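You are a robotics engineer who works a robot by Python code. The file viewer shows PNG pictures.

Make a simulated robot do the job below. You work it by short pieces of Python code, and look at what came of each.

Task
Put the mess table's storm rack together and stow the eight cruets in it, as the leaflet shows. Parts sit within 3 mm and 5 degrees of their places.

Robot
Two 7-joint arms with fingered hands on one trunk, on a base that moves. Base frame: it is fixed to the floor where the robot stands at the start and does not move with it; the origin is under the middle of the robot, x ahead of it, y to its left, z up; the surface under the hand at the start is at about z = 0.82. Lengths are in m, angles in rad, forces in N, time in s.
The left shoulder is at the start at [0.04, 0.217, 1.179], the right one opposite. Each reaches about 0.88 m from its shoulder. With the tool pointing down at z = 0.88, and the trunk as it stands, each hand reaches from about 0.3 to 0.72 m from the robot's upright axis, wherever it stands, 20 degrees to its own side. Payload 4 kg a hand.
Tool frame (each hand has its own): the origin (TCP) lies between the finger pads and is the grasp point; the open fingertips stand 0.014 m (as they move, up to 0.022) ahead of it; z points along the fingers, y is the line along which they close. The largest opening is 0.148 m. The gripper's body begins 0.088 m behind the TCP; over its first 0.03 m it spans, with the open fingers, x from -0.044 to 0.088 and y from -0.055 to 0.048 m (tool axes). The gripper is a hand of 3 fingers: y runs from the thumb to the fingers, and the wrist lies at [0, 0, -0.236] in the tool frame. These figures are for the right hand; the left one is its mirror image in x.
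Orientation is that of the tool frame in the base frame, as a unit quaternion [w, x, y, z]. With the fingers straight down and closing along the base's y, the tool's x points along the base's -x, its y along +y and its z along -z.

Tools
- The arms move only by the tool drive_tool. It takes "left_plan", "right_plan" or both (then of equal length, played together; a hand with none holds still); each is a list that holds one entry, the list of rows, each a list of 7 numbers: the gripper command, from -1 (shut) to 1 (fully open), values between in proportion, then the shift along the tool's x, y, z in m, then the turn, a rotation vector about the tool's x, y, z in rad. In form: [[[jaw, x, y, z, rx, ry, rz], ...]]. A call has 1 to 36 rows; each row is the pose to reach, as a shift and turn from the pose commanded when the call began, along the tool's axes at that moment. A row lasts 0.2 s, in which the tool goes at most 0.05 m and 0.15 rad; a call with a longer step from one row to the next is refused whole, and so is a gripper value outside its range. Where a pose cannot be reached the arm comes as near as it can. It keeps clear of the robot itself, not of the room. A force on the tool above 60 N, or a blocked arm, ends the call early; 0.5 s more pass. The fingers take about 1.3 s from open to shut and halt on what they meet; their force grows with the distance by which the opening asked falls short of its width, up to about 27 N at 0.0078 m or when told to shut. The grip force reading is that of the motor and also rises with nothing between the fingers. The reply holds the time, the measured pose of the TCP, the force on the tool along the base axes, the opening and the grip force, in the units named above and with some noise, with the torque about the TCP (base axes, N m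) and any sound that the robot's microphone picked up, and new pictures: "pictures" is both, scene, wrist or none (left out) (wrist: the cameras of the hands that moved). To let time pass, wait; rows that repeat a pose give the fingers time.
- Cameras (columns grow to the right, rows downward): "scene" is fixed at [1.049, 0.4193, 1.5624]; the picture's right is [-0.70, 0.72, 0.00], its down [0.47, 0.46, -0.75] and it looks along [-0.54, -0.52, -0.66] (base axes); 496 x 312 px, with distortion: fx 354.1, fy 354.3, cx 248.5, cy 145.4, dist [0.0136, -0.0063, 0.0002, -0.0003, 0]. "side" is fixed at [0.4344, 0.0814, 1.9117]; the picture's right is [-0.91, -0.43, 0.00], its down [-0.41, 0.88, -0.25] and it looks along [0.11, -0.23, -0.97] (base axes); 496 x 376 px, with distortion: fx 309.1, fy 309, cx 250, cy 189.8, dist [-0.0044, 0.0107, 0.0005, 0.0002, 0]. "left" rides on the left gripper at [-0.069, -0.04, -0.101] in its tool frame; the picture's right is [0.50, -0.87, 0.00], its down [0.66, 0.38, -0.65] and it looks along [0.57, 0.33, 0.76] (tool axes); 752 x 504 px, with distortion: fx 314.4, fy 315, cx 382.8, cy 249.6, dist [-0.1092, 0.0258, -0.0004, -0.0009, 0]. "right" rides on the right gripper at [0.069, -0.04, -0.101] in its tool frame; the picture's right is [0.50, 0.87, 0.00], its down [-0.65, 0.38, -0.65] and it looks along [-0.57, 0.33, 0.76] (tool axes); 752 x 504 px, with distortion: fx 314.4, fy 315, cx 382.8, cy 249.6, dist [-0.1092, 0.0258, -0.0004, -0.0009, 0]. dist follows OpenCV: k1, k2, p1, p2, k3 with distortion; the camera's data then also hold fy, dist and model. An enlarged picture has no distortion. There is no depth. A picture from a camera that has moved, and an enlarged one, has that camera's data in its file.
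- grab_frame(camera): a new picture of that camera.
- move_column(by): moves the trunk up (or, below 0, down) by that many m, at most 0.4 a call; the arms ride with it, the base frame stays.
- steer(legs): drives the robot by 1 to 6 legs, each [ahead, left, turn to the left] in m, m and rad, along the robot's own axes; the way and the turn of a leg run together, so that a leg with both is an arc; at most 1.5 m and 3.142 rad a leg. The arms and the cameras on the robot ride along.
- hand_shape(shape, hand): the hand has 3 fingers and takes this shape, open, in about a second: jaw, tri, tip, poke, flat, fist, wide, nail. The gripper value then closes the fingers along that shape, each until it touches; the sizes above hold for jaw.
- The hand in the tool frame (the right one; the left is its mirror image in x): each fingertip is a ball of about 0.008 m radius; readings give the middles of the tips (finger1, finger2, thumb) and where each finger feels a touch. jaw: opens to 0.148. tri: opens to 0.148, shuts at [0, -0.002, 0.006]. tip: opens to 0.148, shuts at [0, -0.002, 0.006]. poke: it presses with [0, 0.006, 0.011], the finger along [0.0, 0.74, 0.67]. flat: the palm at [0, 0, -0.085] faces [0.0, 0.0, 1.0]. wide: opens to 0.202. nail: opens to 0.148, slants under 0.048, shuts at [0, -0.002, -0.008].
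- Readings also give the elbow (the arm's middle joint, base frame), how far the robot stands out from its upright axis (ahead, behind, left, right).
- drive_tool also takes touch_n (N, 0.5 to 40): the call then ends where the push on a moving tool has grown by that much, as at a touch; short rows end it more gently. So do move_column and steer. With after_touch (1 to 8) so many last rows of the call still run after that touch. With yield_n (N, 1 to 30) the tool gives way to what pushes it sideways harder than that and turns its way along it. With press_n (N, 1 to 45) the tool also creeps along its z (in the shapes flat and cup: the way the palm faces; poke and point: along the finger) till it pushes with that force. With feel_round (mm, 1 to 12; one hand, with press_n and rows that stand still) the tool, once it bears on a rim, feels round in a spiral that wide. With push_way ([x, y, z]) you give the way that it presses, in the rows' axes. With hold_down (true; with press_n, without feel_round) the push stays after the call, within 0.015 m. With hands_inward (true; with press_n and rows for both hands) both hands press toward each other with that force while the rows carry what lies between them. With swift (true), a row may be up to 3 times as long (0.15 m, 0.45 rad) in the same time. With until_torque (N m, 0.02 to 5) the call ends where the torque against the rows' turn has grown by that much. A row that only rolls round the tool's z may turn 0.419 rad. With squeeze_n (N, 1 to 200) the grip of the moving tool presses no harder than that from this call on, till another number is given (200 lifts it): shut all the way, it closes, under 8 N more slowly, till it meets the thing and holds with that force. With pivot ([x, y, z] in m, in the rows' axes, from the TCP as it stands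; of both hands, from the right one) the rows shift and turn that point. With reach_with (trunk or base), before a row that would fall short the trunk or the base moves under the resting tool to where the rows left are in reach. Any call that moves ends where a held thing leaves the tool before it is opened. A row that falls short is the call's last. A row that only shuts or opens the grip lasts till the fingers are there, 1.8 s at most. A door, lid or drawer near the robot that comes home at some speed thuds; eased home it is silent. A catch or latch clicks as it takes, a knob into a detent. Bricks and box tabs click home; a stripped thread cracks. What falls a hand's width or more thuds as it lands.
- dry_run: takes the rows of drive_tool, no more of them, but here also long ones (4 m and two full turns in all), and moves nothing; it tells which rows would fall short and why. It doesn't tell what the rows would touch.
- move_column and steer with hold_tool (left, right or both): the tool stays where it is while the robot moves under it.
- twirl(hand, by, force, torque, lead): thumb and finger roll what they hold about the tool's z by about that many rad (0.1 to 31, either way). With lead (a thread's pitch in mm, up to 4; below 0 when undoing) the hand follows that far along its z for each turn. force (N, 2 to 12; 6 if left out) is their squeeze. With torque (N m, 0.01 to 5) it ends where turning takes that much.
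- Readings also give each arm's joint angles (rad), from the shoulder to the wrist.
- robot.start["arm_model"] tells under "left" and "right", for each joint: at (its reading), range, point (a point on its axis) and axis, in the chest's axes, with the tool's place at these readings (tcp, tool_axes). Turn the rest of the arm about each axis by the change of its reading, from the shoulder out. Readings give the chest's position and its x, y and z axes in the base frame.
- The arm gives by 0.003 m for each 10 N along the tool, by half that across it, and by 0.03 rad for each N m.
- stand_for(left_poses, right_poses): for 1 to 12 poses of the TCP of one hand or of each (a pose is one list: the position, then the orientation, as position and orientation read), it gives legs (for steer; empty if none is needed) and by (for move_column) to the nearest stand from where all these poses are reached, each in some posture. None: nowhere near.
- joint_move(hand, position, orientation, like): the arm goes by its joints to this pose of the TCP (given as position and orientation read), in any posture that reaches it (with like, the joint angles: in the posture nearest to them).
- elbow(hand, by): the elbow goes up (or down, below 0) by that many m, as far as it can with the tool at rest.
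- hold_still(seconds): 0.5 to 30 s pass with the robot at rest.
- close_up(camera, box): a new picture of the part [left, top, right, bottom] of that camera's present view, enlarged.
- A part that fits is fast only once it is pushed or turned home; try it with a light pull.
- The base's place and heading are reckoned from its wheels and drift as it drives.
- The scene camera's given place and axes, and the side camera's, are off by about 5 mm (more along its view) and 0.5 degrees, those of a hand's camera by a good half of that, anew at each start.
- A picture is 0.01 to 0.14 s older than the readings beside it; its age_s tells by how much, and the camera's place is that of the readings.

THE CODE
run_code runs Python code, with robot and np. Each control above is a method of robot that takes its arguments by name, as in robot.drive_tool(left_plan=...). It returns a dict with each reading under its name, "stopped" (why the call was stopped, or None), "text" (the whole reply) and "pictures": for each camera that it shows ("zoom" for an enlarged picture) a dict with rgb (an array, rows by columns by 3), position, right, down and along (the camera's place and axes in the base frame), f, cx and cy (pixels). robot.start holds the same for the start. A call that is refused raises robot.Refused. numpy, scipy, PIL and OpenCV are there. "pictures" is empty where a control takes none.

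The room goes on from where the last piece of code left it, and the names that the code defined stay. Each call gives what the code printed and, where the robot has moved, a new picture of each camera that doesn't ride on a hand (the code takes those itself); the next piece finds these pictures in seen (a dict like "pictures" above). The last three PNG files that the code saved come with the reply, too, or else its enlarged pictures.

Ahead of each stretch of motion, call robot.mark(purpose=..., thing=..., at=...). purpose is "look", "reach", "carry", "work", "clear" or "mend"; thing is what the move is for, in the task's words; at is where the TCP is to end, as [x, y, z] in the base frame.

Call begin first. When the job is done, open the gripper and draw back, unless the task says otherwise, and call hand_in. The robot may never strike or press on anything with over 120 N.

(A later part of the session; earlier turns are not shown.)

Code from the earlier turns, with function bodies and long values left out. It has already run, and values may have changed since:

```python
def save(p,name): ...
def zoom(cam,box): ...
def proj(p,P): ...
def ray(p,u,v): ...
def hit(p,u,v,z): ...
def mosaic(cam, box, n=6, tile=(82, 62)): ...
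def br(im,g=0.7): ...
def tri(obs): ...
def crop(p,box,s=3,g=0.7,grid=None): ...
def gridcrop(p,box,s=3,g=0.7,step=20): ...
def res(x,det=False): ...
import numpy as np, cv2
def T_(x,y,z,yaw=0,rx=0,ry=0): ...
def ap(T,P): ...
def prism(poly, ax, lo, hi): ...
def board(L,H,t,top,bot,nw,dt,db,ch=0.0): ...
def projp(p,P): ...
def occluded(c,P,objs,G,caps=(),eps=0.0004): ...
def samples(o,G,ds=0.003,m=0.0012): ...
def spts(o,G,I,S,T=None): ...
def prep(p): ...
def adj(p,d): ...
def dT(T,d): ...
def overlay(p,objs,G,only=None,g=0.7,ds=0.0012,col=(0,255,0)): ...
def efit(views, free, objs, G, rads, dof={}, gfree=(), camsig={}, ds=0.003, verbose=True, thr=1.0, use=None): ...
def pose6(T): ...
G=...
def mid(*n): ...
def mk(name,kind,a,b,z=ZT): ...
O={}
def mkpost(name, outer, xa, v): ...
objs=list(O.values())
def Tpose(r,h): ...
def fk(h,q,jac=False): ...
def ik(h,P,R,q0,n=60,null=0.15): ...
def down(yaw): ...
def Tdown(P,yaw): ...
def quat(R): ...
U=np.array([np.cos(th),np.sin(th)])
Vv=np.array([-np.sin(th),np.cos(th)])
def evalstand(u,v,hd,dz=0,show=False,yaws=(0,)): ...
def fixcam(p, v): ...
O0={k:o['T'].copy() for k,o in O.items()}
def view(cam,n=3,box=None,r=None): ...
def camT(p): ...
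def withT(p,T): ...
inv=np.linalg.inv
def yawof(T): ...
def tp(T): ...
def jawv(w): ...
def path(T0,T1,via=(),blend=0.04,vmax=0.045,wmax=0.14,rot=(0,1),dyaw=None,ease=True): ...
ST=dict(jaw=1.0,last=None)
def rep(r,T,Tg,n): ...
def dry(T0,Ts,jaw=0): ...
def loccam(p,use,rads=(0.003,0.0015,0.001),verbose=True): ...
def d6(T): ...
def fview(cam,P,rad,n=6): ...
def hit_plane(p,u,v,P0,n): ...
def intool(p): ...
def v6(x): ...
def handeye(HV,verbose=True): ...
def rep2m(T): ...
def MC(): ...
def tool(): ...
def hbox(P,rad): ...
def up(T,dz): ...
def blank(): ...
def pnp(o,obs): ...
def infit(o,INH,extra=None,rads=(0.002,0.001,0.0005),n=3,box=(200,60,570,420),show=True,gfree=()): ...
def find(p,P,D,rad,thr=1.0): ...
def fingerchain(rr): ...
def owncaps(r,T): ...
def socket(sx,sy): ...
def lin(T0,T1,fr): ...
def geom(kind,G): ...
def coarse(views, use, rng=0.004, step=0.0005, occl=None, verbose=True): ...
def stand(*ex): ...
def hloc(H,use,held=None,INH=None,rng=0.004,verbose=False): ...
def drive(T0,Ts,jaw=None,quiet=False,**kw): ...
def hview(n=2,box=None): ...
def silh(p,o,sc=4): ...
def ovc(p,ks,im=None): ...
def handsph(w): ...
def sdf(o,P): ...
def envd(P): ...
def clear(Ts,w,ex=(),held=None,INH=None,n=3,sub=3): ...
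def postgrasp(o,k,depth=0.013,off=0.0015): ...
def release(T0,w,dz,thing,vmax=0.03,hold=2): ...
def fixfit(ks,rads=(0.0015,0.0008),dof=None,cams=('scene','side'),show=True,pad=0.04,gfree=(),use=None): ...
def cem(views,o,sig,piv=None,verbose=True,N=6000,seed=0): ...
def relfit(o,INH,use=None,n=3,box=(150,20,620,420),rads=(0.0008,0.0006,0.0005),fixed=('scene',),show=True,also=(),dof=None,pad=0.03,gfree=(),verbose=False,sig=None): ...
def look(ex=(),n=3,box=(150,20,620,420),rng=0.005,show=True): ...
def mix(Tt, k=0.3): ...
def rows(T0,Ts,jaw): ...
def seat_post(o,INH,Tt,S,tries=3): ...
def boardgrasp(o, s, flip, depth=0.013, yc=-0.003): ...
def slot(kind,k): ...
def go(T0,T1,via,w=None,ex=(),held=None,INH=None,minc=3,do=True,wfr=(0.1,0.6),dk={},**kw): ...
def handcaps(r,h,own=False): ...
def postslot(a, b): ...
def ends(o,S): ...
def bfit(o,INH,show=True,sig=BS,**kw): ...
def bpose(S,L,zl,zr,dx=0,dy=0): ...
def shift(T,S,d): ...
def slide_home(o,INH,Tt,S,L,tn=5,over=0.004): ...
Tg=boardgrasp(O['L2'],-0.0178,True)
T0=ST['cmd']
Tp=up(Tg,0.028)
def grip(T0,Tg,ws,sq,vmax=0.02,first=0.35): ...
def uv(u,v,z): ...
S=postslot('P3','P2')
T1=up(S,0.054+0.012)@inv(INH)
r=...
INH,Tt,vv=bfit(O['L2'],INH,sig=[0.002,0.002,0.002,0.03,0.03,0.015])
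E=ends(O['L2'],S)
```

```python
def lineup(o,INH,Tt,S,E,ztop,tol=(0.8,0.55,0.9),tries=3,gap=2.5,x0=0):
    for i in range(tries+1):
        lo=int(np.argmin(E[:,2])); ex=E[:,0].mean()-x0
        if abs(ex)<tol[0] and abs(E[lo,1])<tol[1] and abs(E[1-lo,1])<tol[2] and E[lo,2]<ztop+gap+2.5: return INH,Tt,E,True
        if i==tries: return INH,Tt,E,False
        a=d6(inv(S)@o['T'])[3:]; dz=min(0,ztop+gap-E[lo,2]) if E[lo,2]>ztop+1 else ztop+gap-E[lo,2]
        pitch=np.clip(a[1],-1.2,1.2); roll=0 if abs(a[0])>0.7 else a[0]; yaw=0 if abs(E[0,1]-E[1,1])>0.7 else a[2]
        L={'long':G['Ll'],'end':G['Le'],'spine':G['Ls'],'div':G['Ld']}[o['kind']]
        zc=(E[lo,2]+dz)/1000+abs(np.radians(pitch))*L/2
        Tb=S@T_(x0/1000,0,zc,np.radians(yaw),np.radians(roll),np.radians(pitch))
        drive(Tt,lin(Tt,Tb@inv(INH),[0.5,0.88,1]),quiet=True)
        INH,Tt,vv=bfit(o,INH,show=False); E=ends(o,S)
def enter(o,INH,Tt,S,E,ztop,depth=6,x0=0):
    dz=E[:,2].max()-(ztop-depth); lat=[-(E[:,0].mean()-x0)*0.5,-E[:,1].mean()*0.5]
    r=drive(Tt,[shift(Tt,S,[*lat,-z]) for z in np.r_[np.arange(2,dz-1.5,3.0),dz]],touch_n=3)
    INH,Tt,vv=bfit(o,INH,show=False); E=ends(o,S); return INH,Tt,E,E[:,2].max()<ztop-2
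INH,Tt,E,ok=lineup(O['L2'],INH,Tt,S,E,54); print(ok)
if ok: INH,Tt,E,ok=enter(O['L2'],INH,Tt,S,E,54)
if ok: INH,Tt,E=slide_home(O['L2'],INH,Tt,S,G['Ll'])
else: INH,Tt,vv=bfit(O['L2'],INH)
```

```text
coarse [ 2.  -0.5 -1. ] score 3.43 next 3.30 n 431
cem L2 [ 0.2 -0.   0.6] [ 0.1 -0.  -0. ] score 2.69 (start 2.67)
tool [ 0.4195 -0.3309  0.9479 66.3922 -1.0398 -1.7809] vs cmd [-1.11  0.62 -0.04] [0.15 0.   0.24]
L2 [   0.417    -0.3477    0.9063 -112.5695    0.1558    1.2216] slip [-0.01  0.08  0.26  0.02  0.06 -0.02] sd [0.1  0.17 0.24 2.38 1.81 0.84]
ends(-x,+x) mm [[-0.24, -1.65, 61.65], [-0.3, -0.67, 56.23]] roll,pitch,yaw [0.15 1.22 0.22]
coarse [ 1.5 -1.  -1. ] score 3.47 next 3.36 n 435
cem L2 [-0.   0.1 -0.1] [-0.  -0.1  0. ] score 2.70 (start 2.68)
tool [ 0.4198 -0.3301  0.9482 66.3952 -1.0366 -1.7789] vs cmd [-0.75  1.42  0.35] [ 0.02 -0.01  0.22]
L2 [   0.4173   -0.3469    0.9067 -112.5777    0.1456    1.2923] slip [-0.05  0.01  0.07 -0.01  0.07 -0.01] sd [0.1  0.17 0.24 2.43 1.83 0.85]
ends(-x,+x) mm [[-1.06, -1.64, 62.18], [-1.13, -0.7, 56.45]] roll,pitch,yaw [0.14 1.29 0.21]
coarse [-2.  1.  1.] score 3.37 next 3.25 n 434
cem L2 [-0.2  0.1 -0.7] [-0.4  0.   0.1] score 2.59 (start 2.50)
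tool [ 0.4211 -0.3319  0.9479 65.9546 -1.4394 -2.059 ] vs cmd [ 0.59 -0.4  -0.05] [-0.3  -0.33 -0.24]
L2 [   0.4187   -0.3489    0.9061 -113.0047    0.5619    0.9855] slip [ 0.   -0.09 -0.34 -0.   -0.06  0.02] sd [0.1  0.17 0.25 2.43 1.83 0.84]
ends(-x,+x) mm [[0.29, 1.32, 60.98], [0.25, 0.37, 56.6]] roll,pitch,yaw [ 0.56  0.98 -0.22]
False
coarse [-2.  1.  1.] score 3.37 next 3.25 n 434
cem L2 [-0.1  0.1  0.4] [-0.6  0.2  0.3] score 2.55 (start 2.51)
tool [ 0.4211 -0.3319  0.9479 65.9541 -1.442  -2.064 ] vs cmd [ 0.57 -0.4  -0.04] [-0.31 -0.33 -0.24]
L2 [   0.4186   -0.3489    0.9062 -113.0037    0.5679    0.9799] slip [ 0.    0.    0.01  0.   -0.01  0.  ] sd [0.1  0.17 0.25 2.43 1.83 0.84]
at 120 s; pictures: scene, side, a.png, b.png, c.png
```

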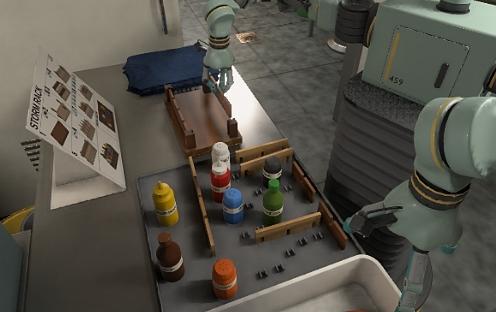

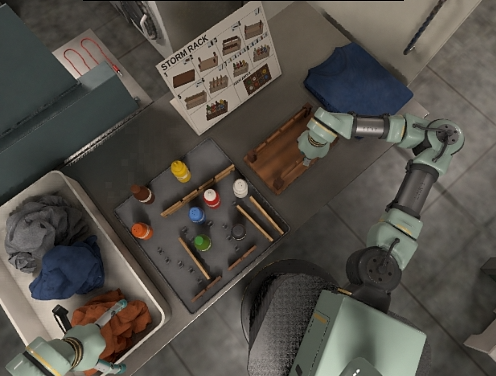

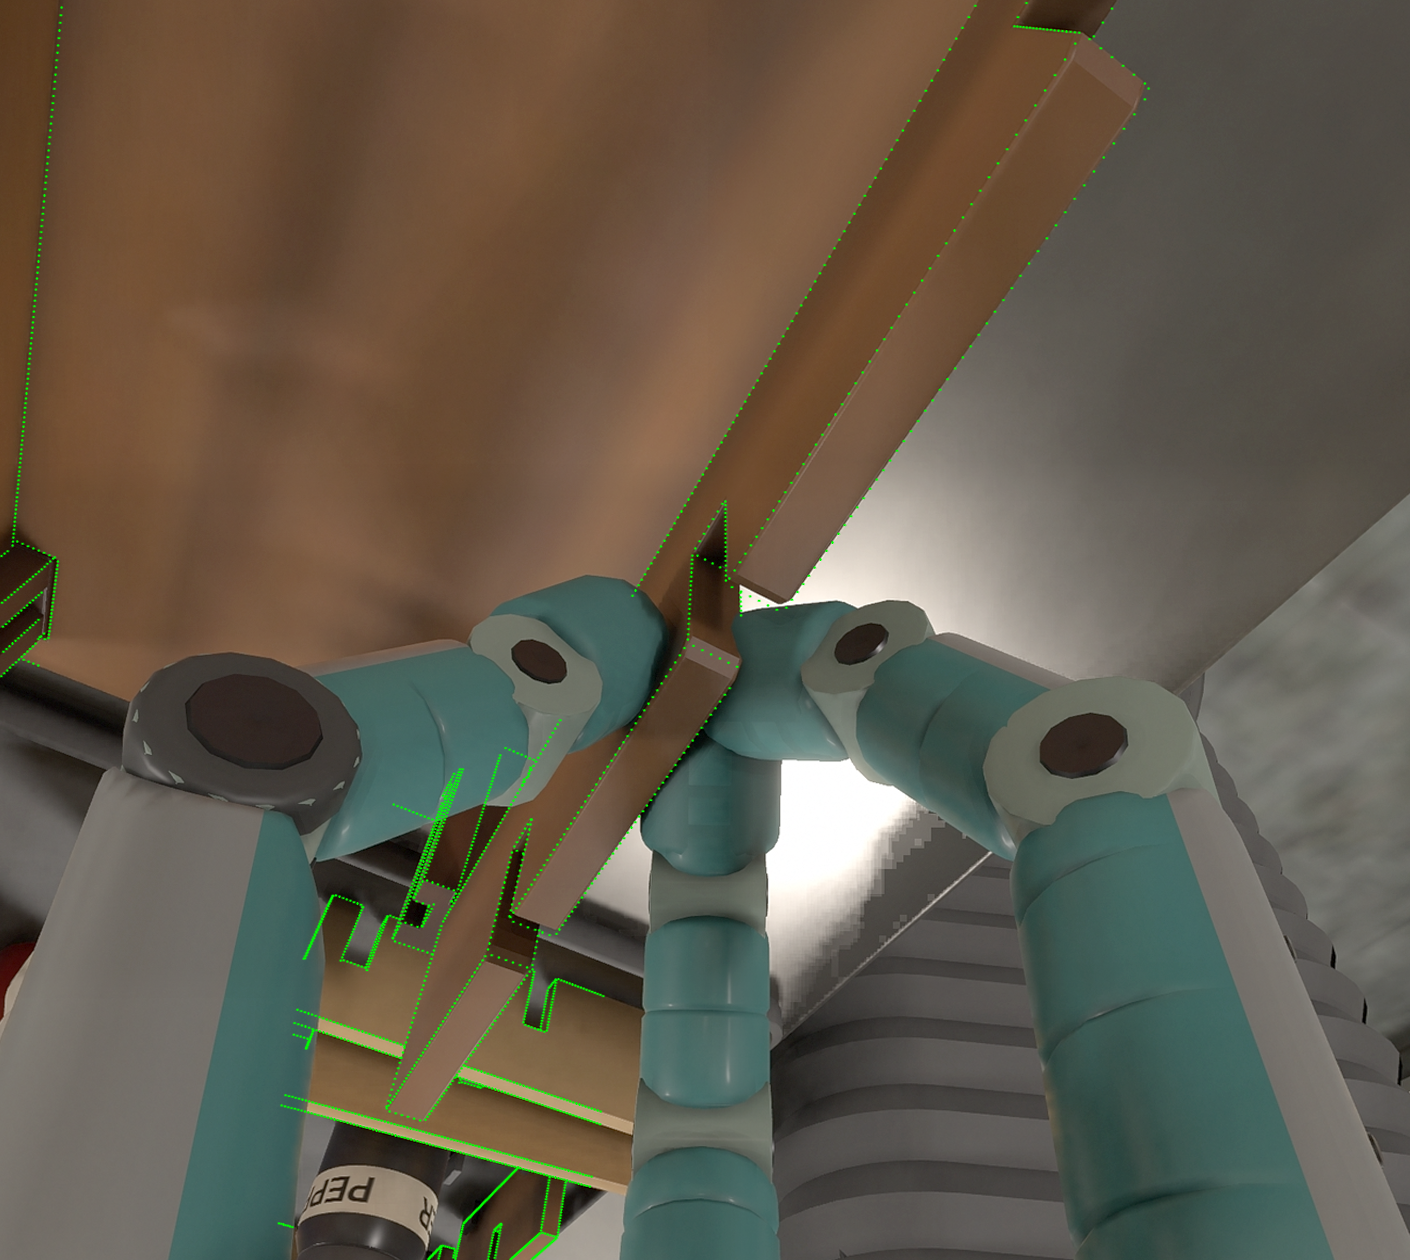

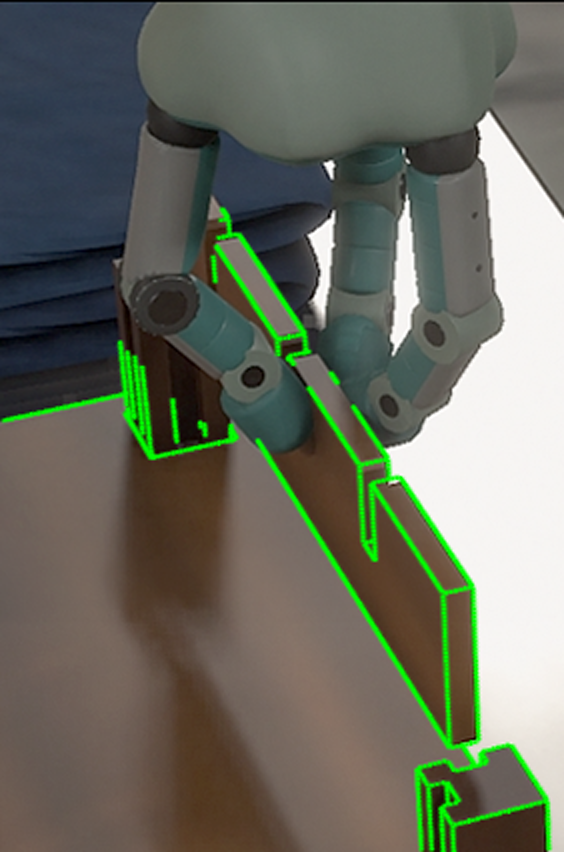

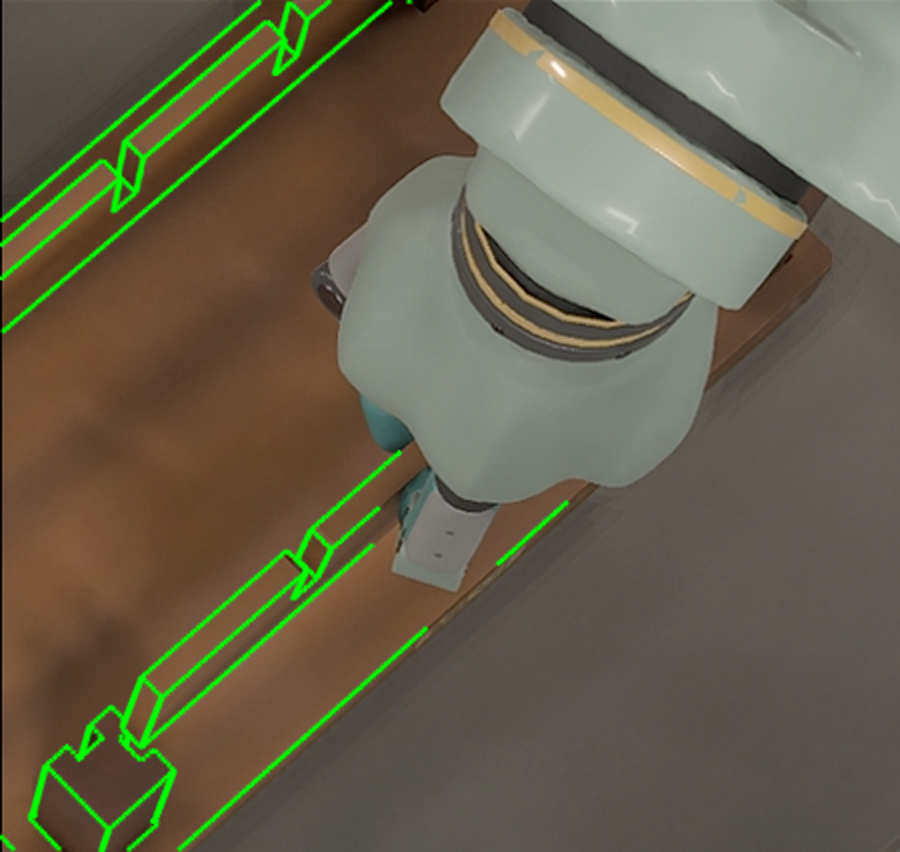

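```python
E=ends(O['L2'],S)
r=drive(Tt,[shift(Tt,S,d) for d in([0,0,-2.5],[0,-0.2,-5],[0,-0.6,-7],[0,-0.9,-9],[0,-1.0,-11])],touch_n=3)
INH,Tt,vv=bfit(O['L2'],INH,show=False); E=ends(O['L2'],S)
if E[:,2].max()<52.5: INH,Tt,E=slide_home(O['L2'],INH,Tt,S,G['Ll'])
else: INH,Tt,vv=bfit(O['L2'],INH)
```

```text
ends(-x,+x) mm [[0.3, 1.31, 60.98], [0.26, 0.37, 56.63]] roll,pitch,yaw [ 0.57  0.98 -0.22]
t=121.3 n=5 stop=None tool=[ 0.4201 -0.3305  0.9362 65.8799 -1.4271 -2.0387] err=[-0.1  1.1 -0.7] [ 0.02  0.02 -0.07] F=[0.3, -0.1, -0.8] M=[-0.03, 0.02, 0.0] w=0.0139 gf=22.4
   ['right_touch: [-, -, [-0.0005, -0.0084, 0.0033]]', "right joints allow a turn about the tool's z of: [2.793, -3.316]"]
   q [1.511, 1.766, -1.569, 2.135, -2.192, 1.799, 0.23] tips [[0.0063, 0.0049, 0.0021], [-0.0053, 0.006, 0.0035], [0.0001, -0.0129, 0.0035]]
coarse [-0.5  0.  -0.5] score 3.75 next 3.61 n 356
cem L2 [0.  0.1 0.1] [-2.1  0.8 -0. ] score 2.70 (start 2.23)
tool [ 0.4205 -0.3314  0.9373 65.8822 -1.4268 -2.023 ] vs cmd [0.26 0.16 0.4 ] [ 0.02  0.04 -0.07]
L2 [   0.4174   -0.3499    0.8966 -113.0565    0.5071   -1.4353] slip [ 1.59  0.11  1.09 -0.02 -2.42  0.04] sd [0.11 0.18 0.27 2.5  1.92 0.89]
ends(-x,+x) mm [[1.69, 0.64, 46.08], [1.6, -0.53, 52.45]] roll,pitch,yaw [ 0.5  -1.44 -0.26]
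t=124.3 n=12 stop=stopped in row 12 (right hand): the force on the tool changed by as much as was asked; the commanded pose now lies on the row's line, as far along as the tool got tool=[ 0.4203 -0.331   0.8876 66.4405 -0.0673 -1.8908] err=[-0.6 -0.1  3.1] [-0.18  0.23  0.34] F=[0.2, 0.1, -1.0] M=[0.01, 0.0, 0.0] w=0.0139 gf=22.3
   ['right_touch: [-, -, [0.0004, -0.0085, 0.0035]]', "right joints allow a turn about the tool's z of: [2.793, -3.316]", "stopped in row 12 (right hand): the force on the tool changed by as much as was asked; the commanded pose now lies on the row's line, as far along as the tool got"]
   q [1.452, 1.747, -1.686, 2.094, -2.152, 1.581, 0.304] tips [[0.0067, 0.0056, 0.0019], [-0.0053, 0.006, 0.0035], [0.0008, -0.0118, 0.0044]]
coarse [-1.   0.5 -2. ] score 3.69 next 3.64 n 273
cem L2 [-0.3  0.1 -0.3] [-0.1  0.1 -0.2] score 2.49 (start 2.34)
tool [ 0.4212 -0.3318  0.8892 66.3717  0.086  -1.8585] vs cmd [ 0.83 -0.76  1.57] [ 0.16  0.03 -0.06]
L2 [   0.4178   -0.3492    0.8483 -112.7464   -0.3472   -0.1155] slip [ 0.09 -0.29  0.31 -0.12  0.01 -0.24] sd [0.12 0.24 0.27 2.79 2.26 1.02]
ends(-x,+x) mm [[0.83, 0.08, 0.7], [0.83, 0.28, 1.22]] roll,pitch,yaw [-0.35 -0.12  0.04]
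at 124 s; pictures: scene, side, a.png, b.png, c.png
```

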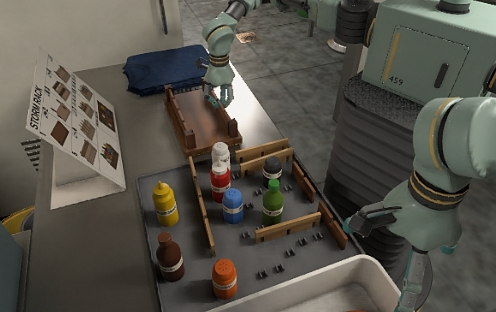

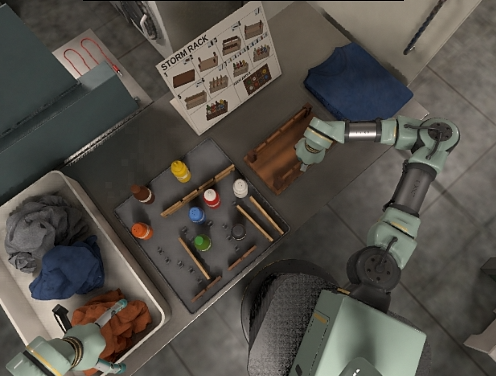

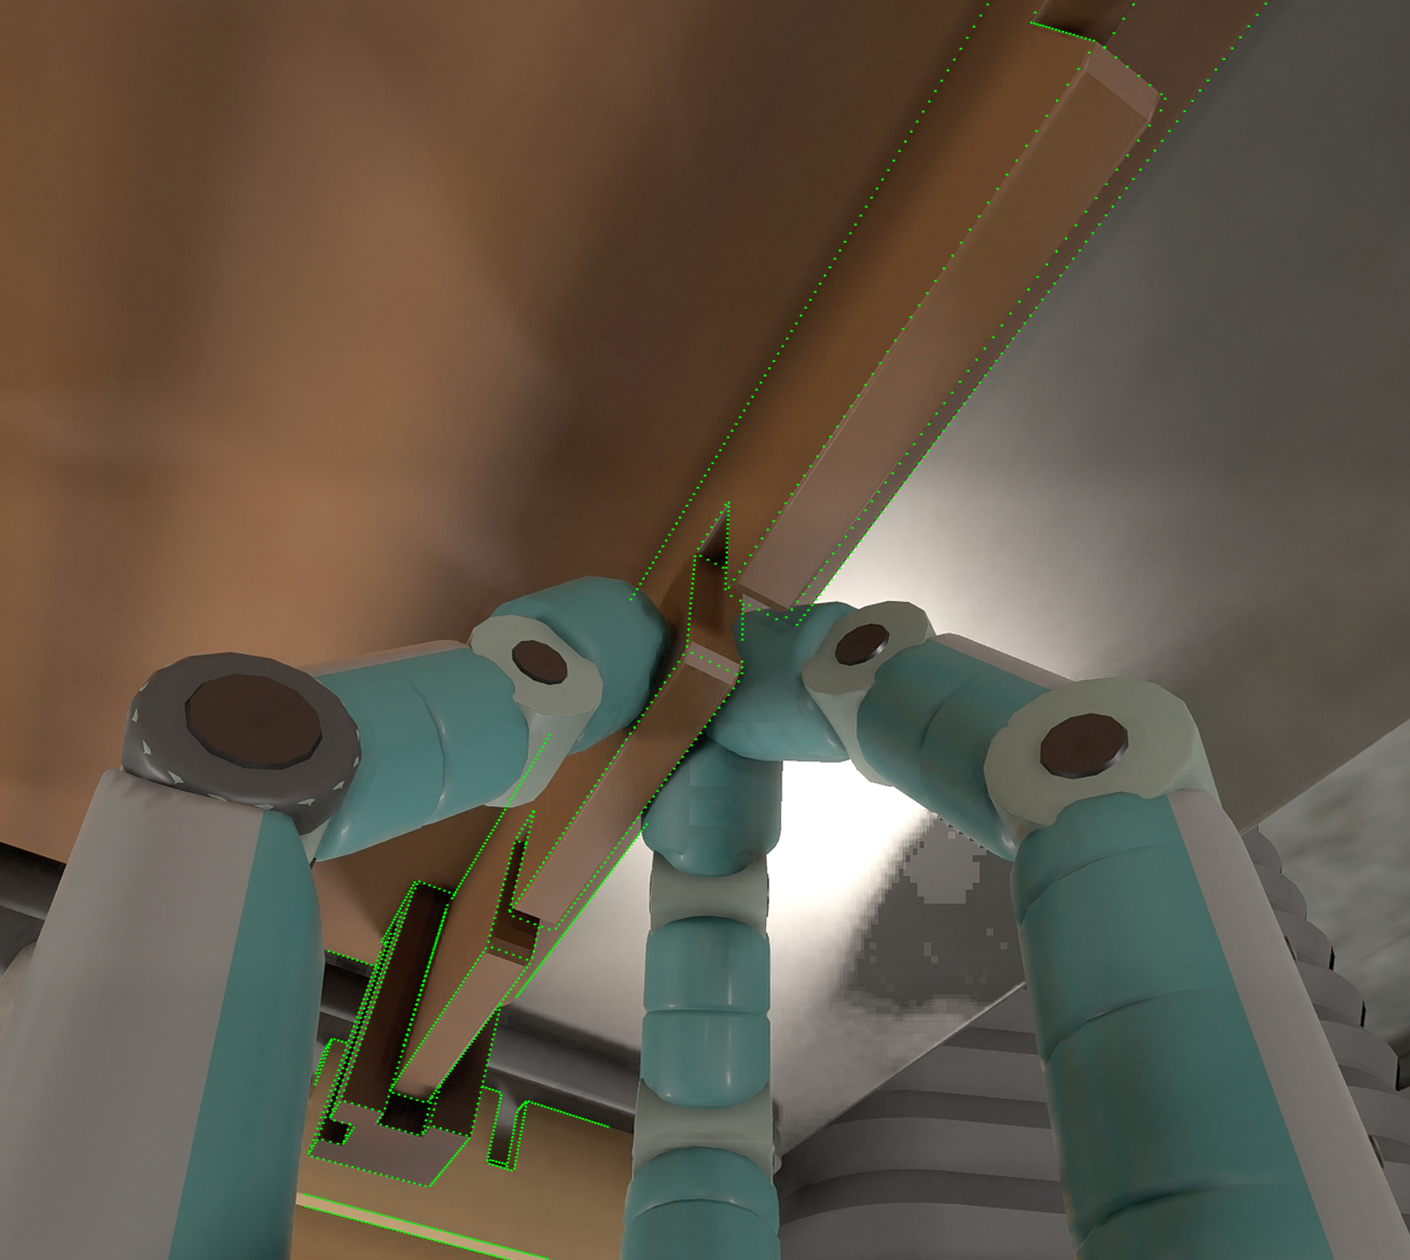

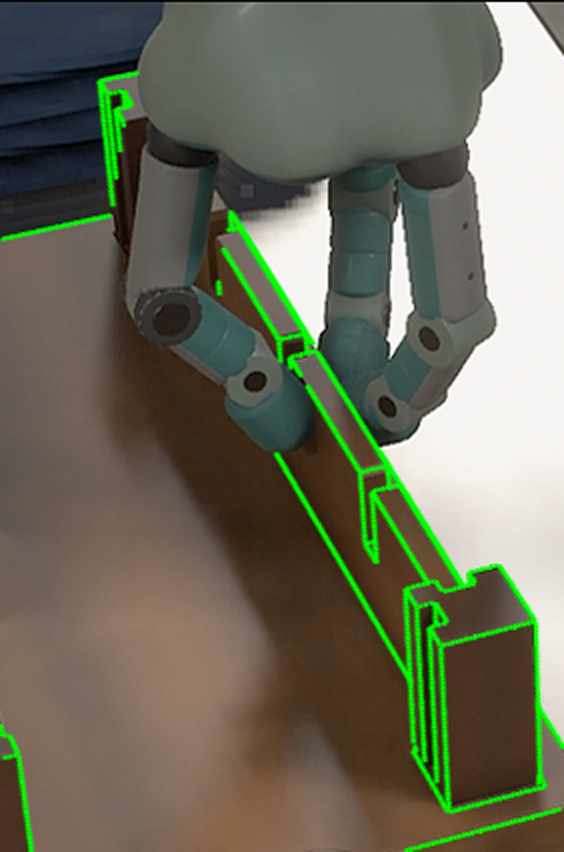

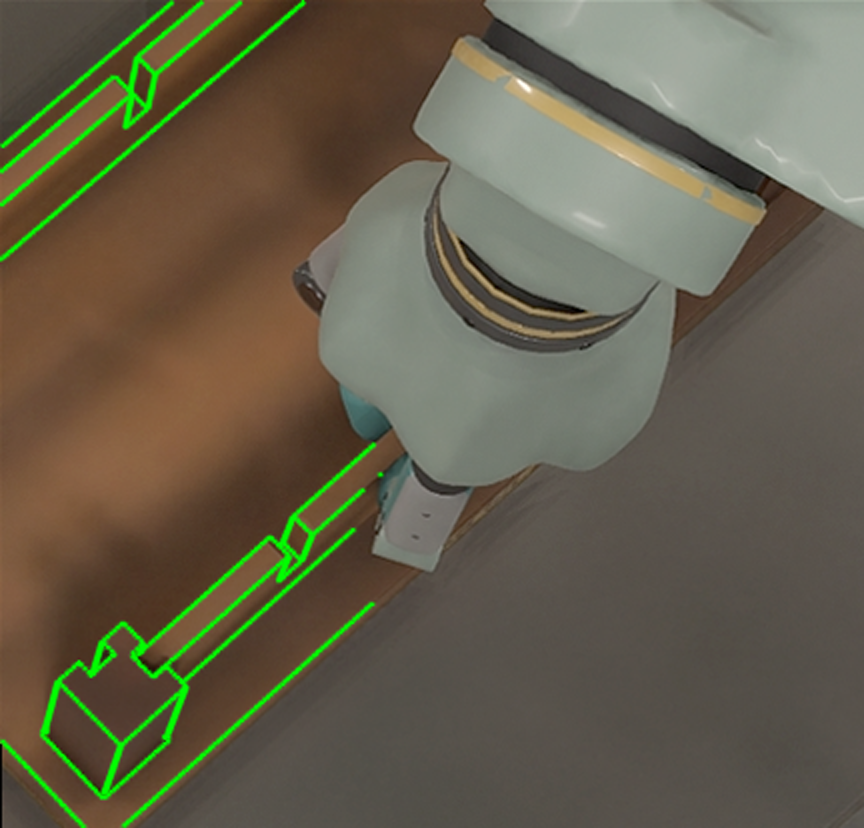

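```python
r=release(Tt,0.034,0.04,'long rail')
Tg=boardgrasp(O['E1'],-0.019,True); T0=ST['cmd']; Tp=up(Tg,0.028)
robot.mark(purpose='reach',thing='end rail',at=Tg[:3,3].tolist())
r=go(T0,Tp,[[*T0[:2,3],0.965],uv(0.5,0.1,0.975),[*Tg[:2,3],0.965]],w=0.032,rot=(0.03,0.5),blend=0.05); print(r['right_elbow'])
Tt,h=look(show=False)
RD=[0.002]*3+[0.01]*3; PD=[0.001]*3+[0.02]*3
vv=fixfit(['L2','P2','P3','L1','P1','P4'],dof=dict(L1=RD,L2=RD,P1=PD,P4=PD,P2=PD,P3=PD),show=False); ends(O['L2'],slot('long',-1)); ends(O['L1'],slot('long',1))
assert np.abs(Tt-Tp)[:3,3].max()<0.006
r=grip(mix(Tt,0.1),Tg,[0.021,0.014,0.005],18)
INH,Tt,vv=bfit(O['E1'],inv(Tg)@O['E1']['T'],sig=[0.002,0.002,0.002,0.03,0.03,0.02]); print(INH,r['right_elbow'])
```

```text
14 rows; clearance [(9.7, 'E1', 'f2tip@14'), (20.8, 'L2', 'f1tip@0'), (35.6, 'pepper', 'thtip@10'), (42.5, 'E2', 'f2tip@14')] every row is in reach
t=130.8 n=14 stop=None tool=[ 0.4825  0.0808  0.895  65.1975 -0.0451 -0.0299] err=[1.4 1.5 0.4] [-0.04 -0.03 -0.33] F=[-0.7, 0.6, 0.0] M=[0.0, 0.02, 0.0] w=0.0328 gf=0.2
   ["right joints allow a turn about the tool's z of: [1.92, -5.061]"]
   q [1.309, 0.555, -1.499, 2.314, -2.478, 2.056, 1.478] tips [[0.0216, 0.0119, 0.007], [-0.0207, 0.0125, 0.0061], [0.0005, -0.0235, 0.0054]]
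[0.4958, -0.1996, 1.1115]
coarse [-2.5  2.  -1.5] score 2.82 next 2.76 n 347
tool [ 0.4834  0.0777  0.896  65.265  -0.0926  0.1027] vs cmd [ 2.3 -1.5  1.4]
L2/scene n383 0.17 | L2/side n289 0.14 | P2/scene n134 0.07 | P2/side n155 0.06 | P3/scene n165 0.07 | L1/scene n414 0.11 | L1/side n285 0.09 | P1/scene n119 0.05 | P1/side n42 0.03 | P4/scene n144 0.10 | P4/side n194 0.06
ends(-x,+x) mm [[0.83, -0.01, -0.06], [0.83, 0.81, 0.88]] roll,pitch,yaw [ 0.08 -0.21  0.19]
ends(-x,+x) mm [[-0.89, 0.44, 0.15], [-0.89, -0.49, 0.86]] roll,pitch,yaw [-0.08 -0.16 -0.21]
t=133.6 n=7 stop=None tool=[ 0.4819  0.0834  0.8637 65.1565 -0.0588 -0.0237] err=[ 0.7  4.1 -2.9] [-0.06 -0.02 -0.37] F=[0.6, -0.4, 0.6] M=[0.07, -0.03, 0.03] w=0.0168 gf=18.0
   ['right_mean force: [0.32, 0.05, 0.25]', 'right_touch: [[0.0023, 0.0031, 0.0024], [-0.003, 0.0027, 0.0023], [-0.0001, -0.0082, 0.0036]]', "right joints allow a turn about the tool's z of: [1.745, -5.236]"]
   q [1.253, 0.548, -1.545, 2.292, -2.545, 2.016, 1.489] tips [[0.0065, 0.0063, 0.0019], [-0.0045, 0.0061, 0.0018], [-0.0002, -0.013, 0.0042]]
coarse [-0.5  0.   0. ] score 3.25 next 3.17 n 177
cem E1 [-0.2 -0.4 -0.1] [1.6 0.4 0.1] score 2.48 (start 2.25)
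tool [ 0.4815  0.0802  0.8667 65.3345  0.0436  0.1686] vs cmd [0.31 0.96 0.1 ] [ 0.04  0.17 -0.19]
E1 [   0.476     0.0618    0.8264 -114.4732   -0.951     1.237 ] slip [-0.   -0.2   0.02 -0.78  1.27  0.2 ] sd [0.19 0.34 0.41 6.69 4.76 3.02]
[[ 0.9997 -0.0037  0.0221  0.019 ]
 [-0.0034 -0.9999 -0.0137 -0.0028]
 [ 0.0221  0.0136 -0.9997  0.0402]
 [ 0.      0.      0.      1.    ]] [0.4892, -0.1987, 1.0929]
at 134 s; pictures: scene, side, a.png, b.png, c.png
```

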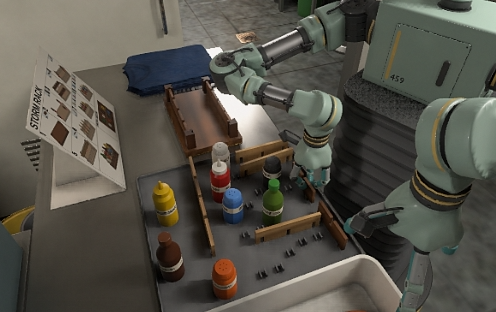

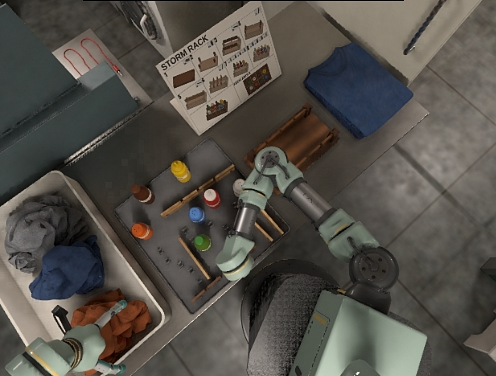

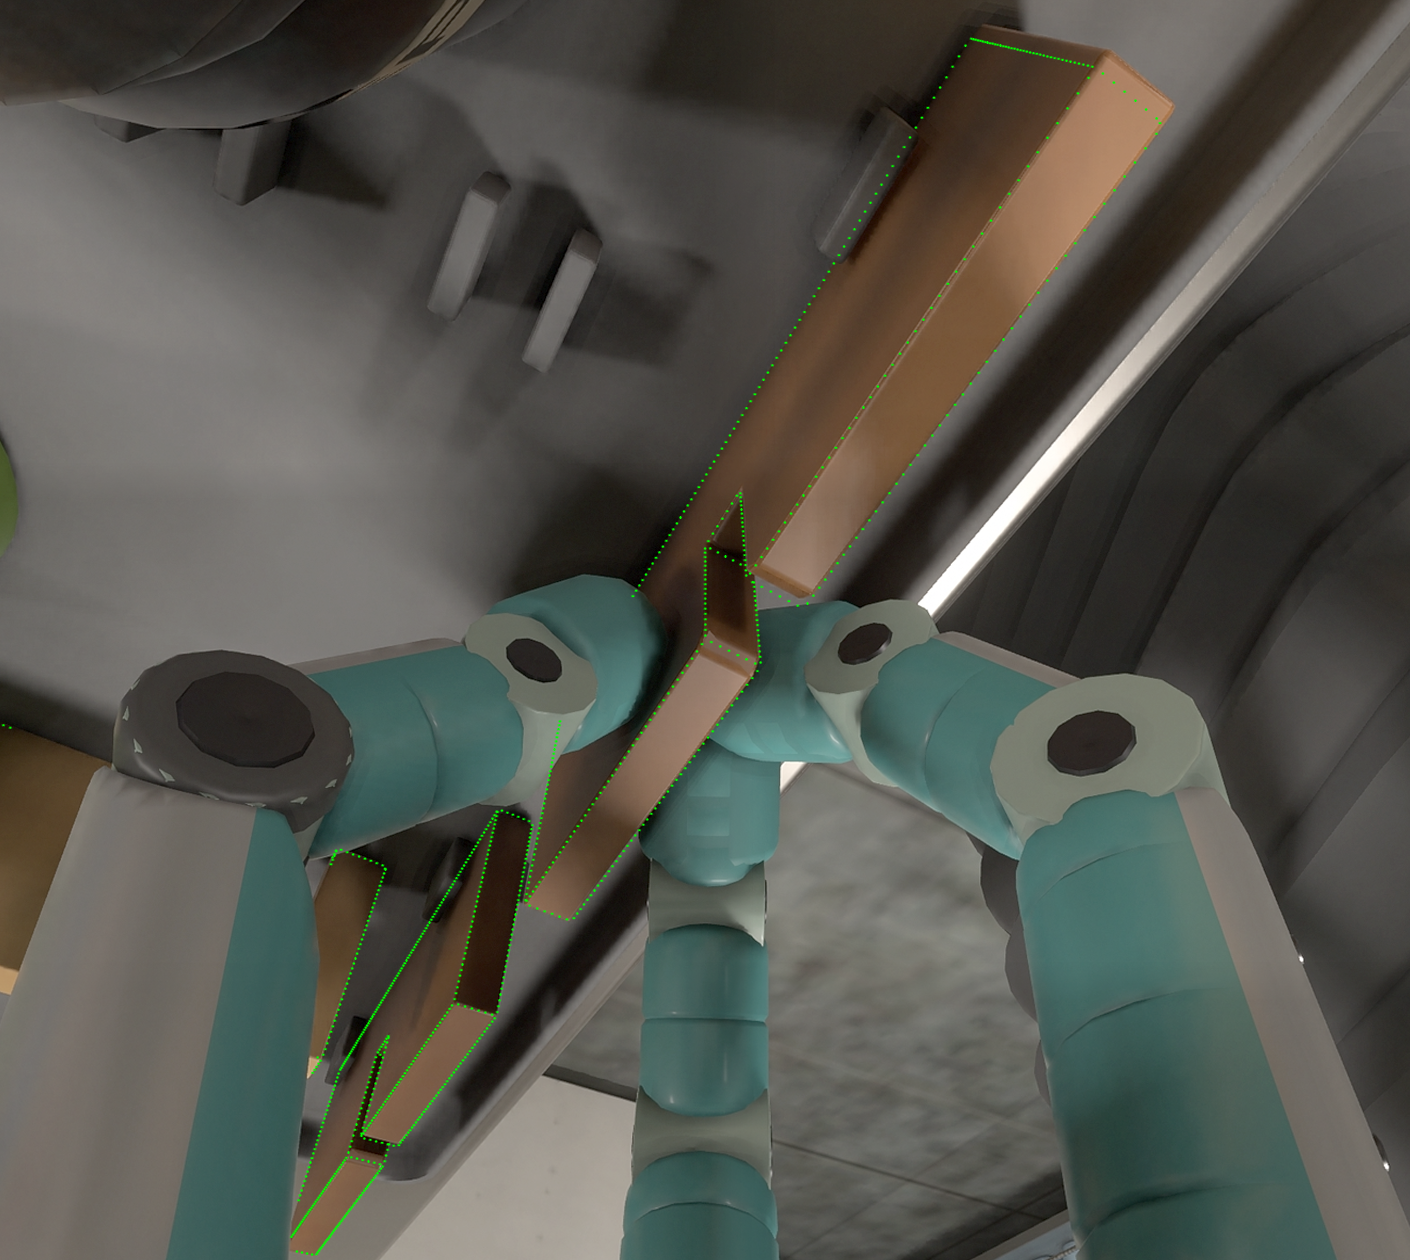

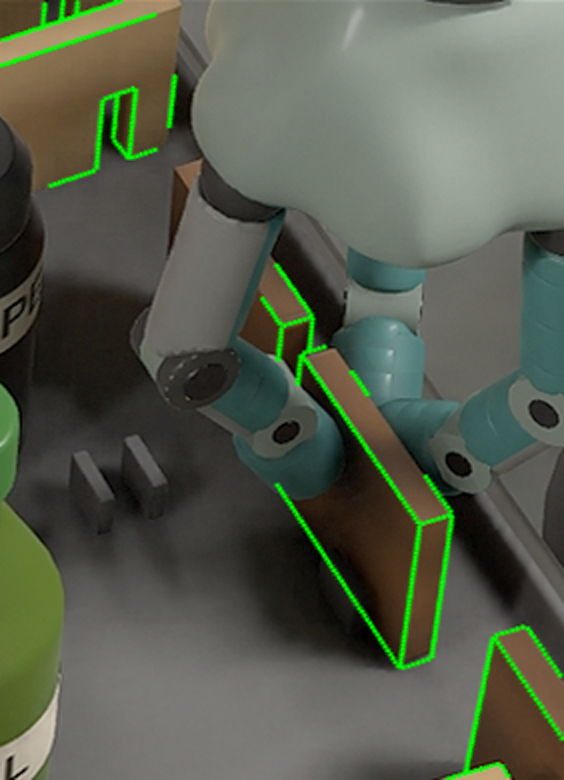

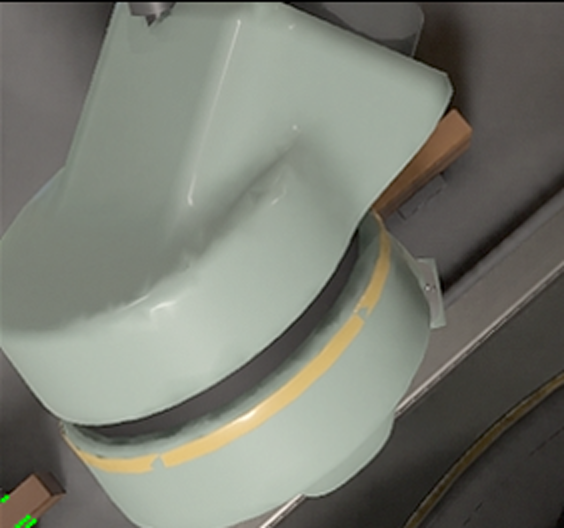

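```python
O['E1']['T']=T_(*O['E1']['T'][:3,3],np.radians(pose6(O['E1']['T'])[3]))@T_(0.0007,0,0.0003)
out=efit(vv,[O['E1']],objs,G,[0.002,0.0012,0.0006],dof={'E1':[0.003]*3+[0.05]*3},ds=0.002,gfree=('Le',)); print(pose6(O['E1']['T']),G['Le'])
INH=inv(Tt)@O['E1']['T']; print(INH); save(overlay(vv['h'],objs,G),'a.png')
```

```text
E1/h n185 0.08 | E1/scene n139 0.16
[   0.4757    0.0611    0.8268 -114.3234   -1.1143    0.7723] 0.11988279715522097
[[ 0.9999 -0.0062  0.0139  0.0198]
 [-0.006  -0.9998 -0.0165 -0.0029]
 [ 0.014   0.0165 -0.9998  0.0398]
 [ 0.      0.      0.      1.    ]]
at 134 s; pictures: a.png
```

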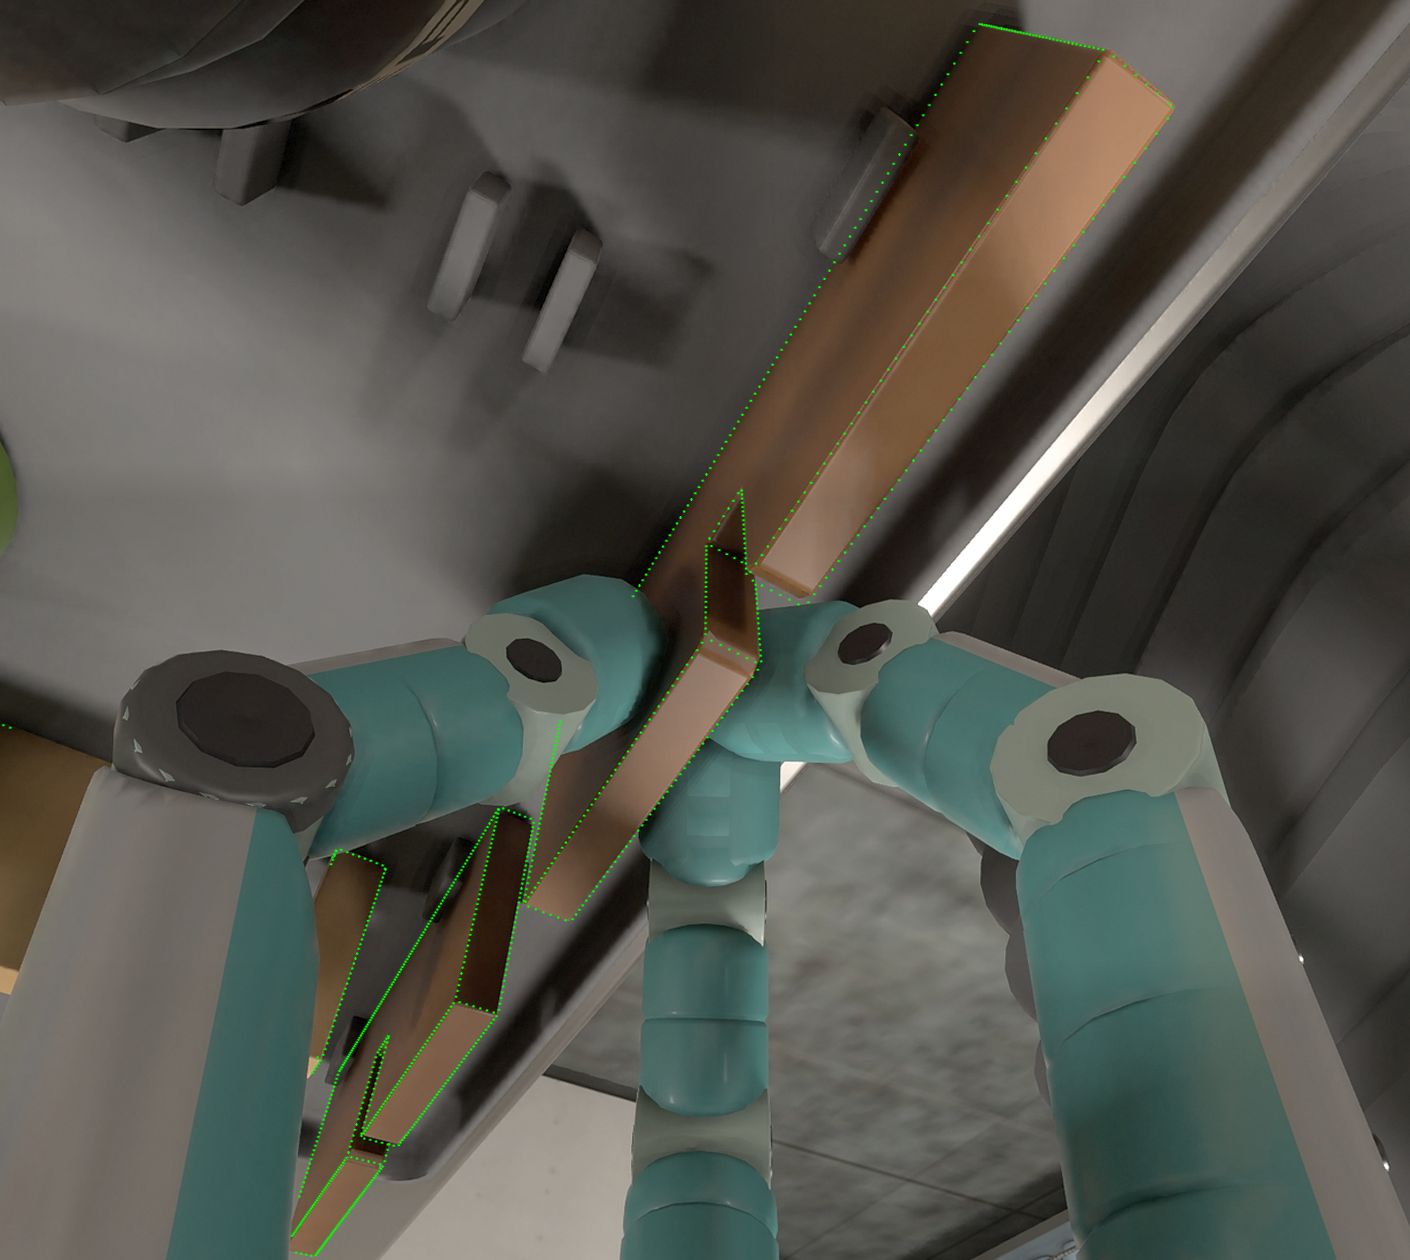

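```python
G['Le']=0.1184
O['E1']['T']=O0['E1'].copy()
v2=dict(vv); Tm=tool(); v2['h']=withT(vv['h'],Tm@MC()); v2['h']['caps']=owncaps(r,Tm)
s=coarse([v2['h']],[O['E1'],O['E2'],O['D3']],0.004); T=camT(v2['h']); T[:3,3]-=s; v2['h']=withT(v2['h'],T)
out=efit(v2,[O['E1']],objs,G,[0.001,0.0008,0.0005],dof={'E1':[0.003]*3+[0.05]*3},camsig={'h':[0.003]*3+[0.004]*3},ds=0.002,use=[O[k] for k in('E1','E2','D3','D2','D1')]); print(pose6(O['E1']['T']))
Tt=camT(v2['h'])@inv(MC()); print(tp(Tt),tp(Tm)); INH=inv(Tt)@O['E1']['T']; print(INH); save(overlay(v2['h'],objs,G),'a.png')
```

```text
coarse [ 0.5  2.  -2. ] score 2.91 next 2.74 n 320
E1/h n175 0.05 | E1/scene n140 0.20 | E2/h n226 0.09 | E2/scene n39 0.03 | D3/h n26 0.07 | D2/scene n76 0.07
[   0.4759    0.0616    0.827  -114.3781   -1.2801    0.6695]
[ 0.4816  0.0815  0.8659 65.2616  0.0608  0.0365] [ 0.4819  0.0834  0.8637 65.1565 -0.0588 -0.0237]
[[ 0.9999 -0.0065  0.0108  0.0205]
 [-0.0063 -0.9998 -0.0214 -0.0031]
 [ 0.011   0.0213 -0.9997  0.0388]
 [ 0.      0.      0.      1.    ]]
at 134 s; pictures: a.png
```

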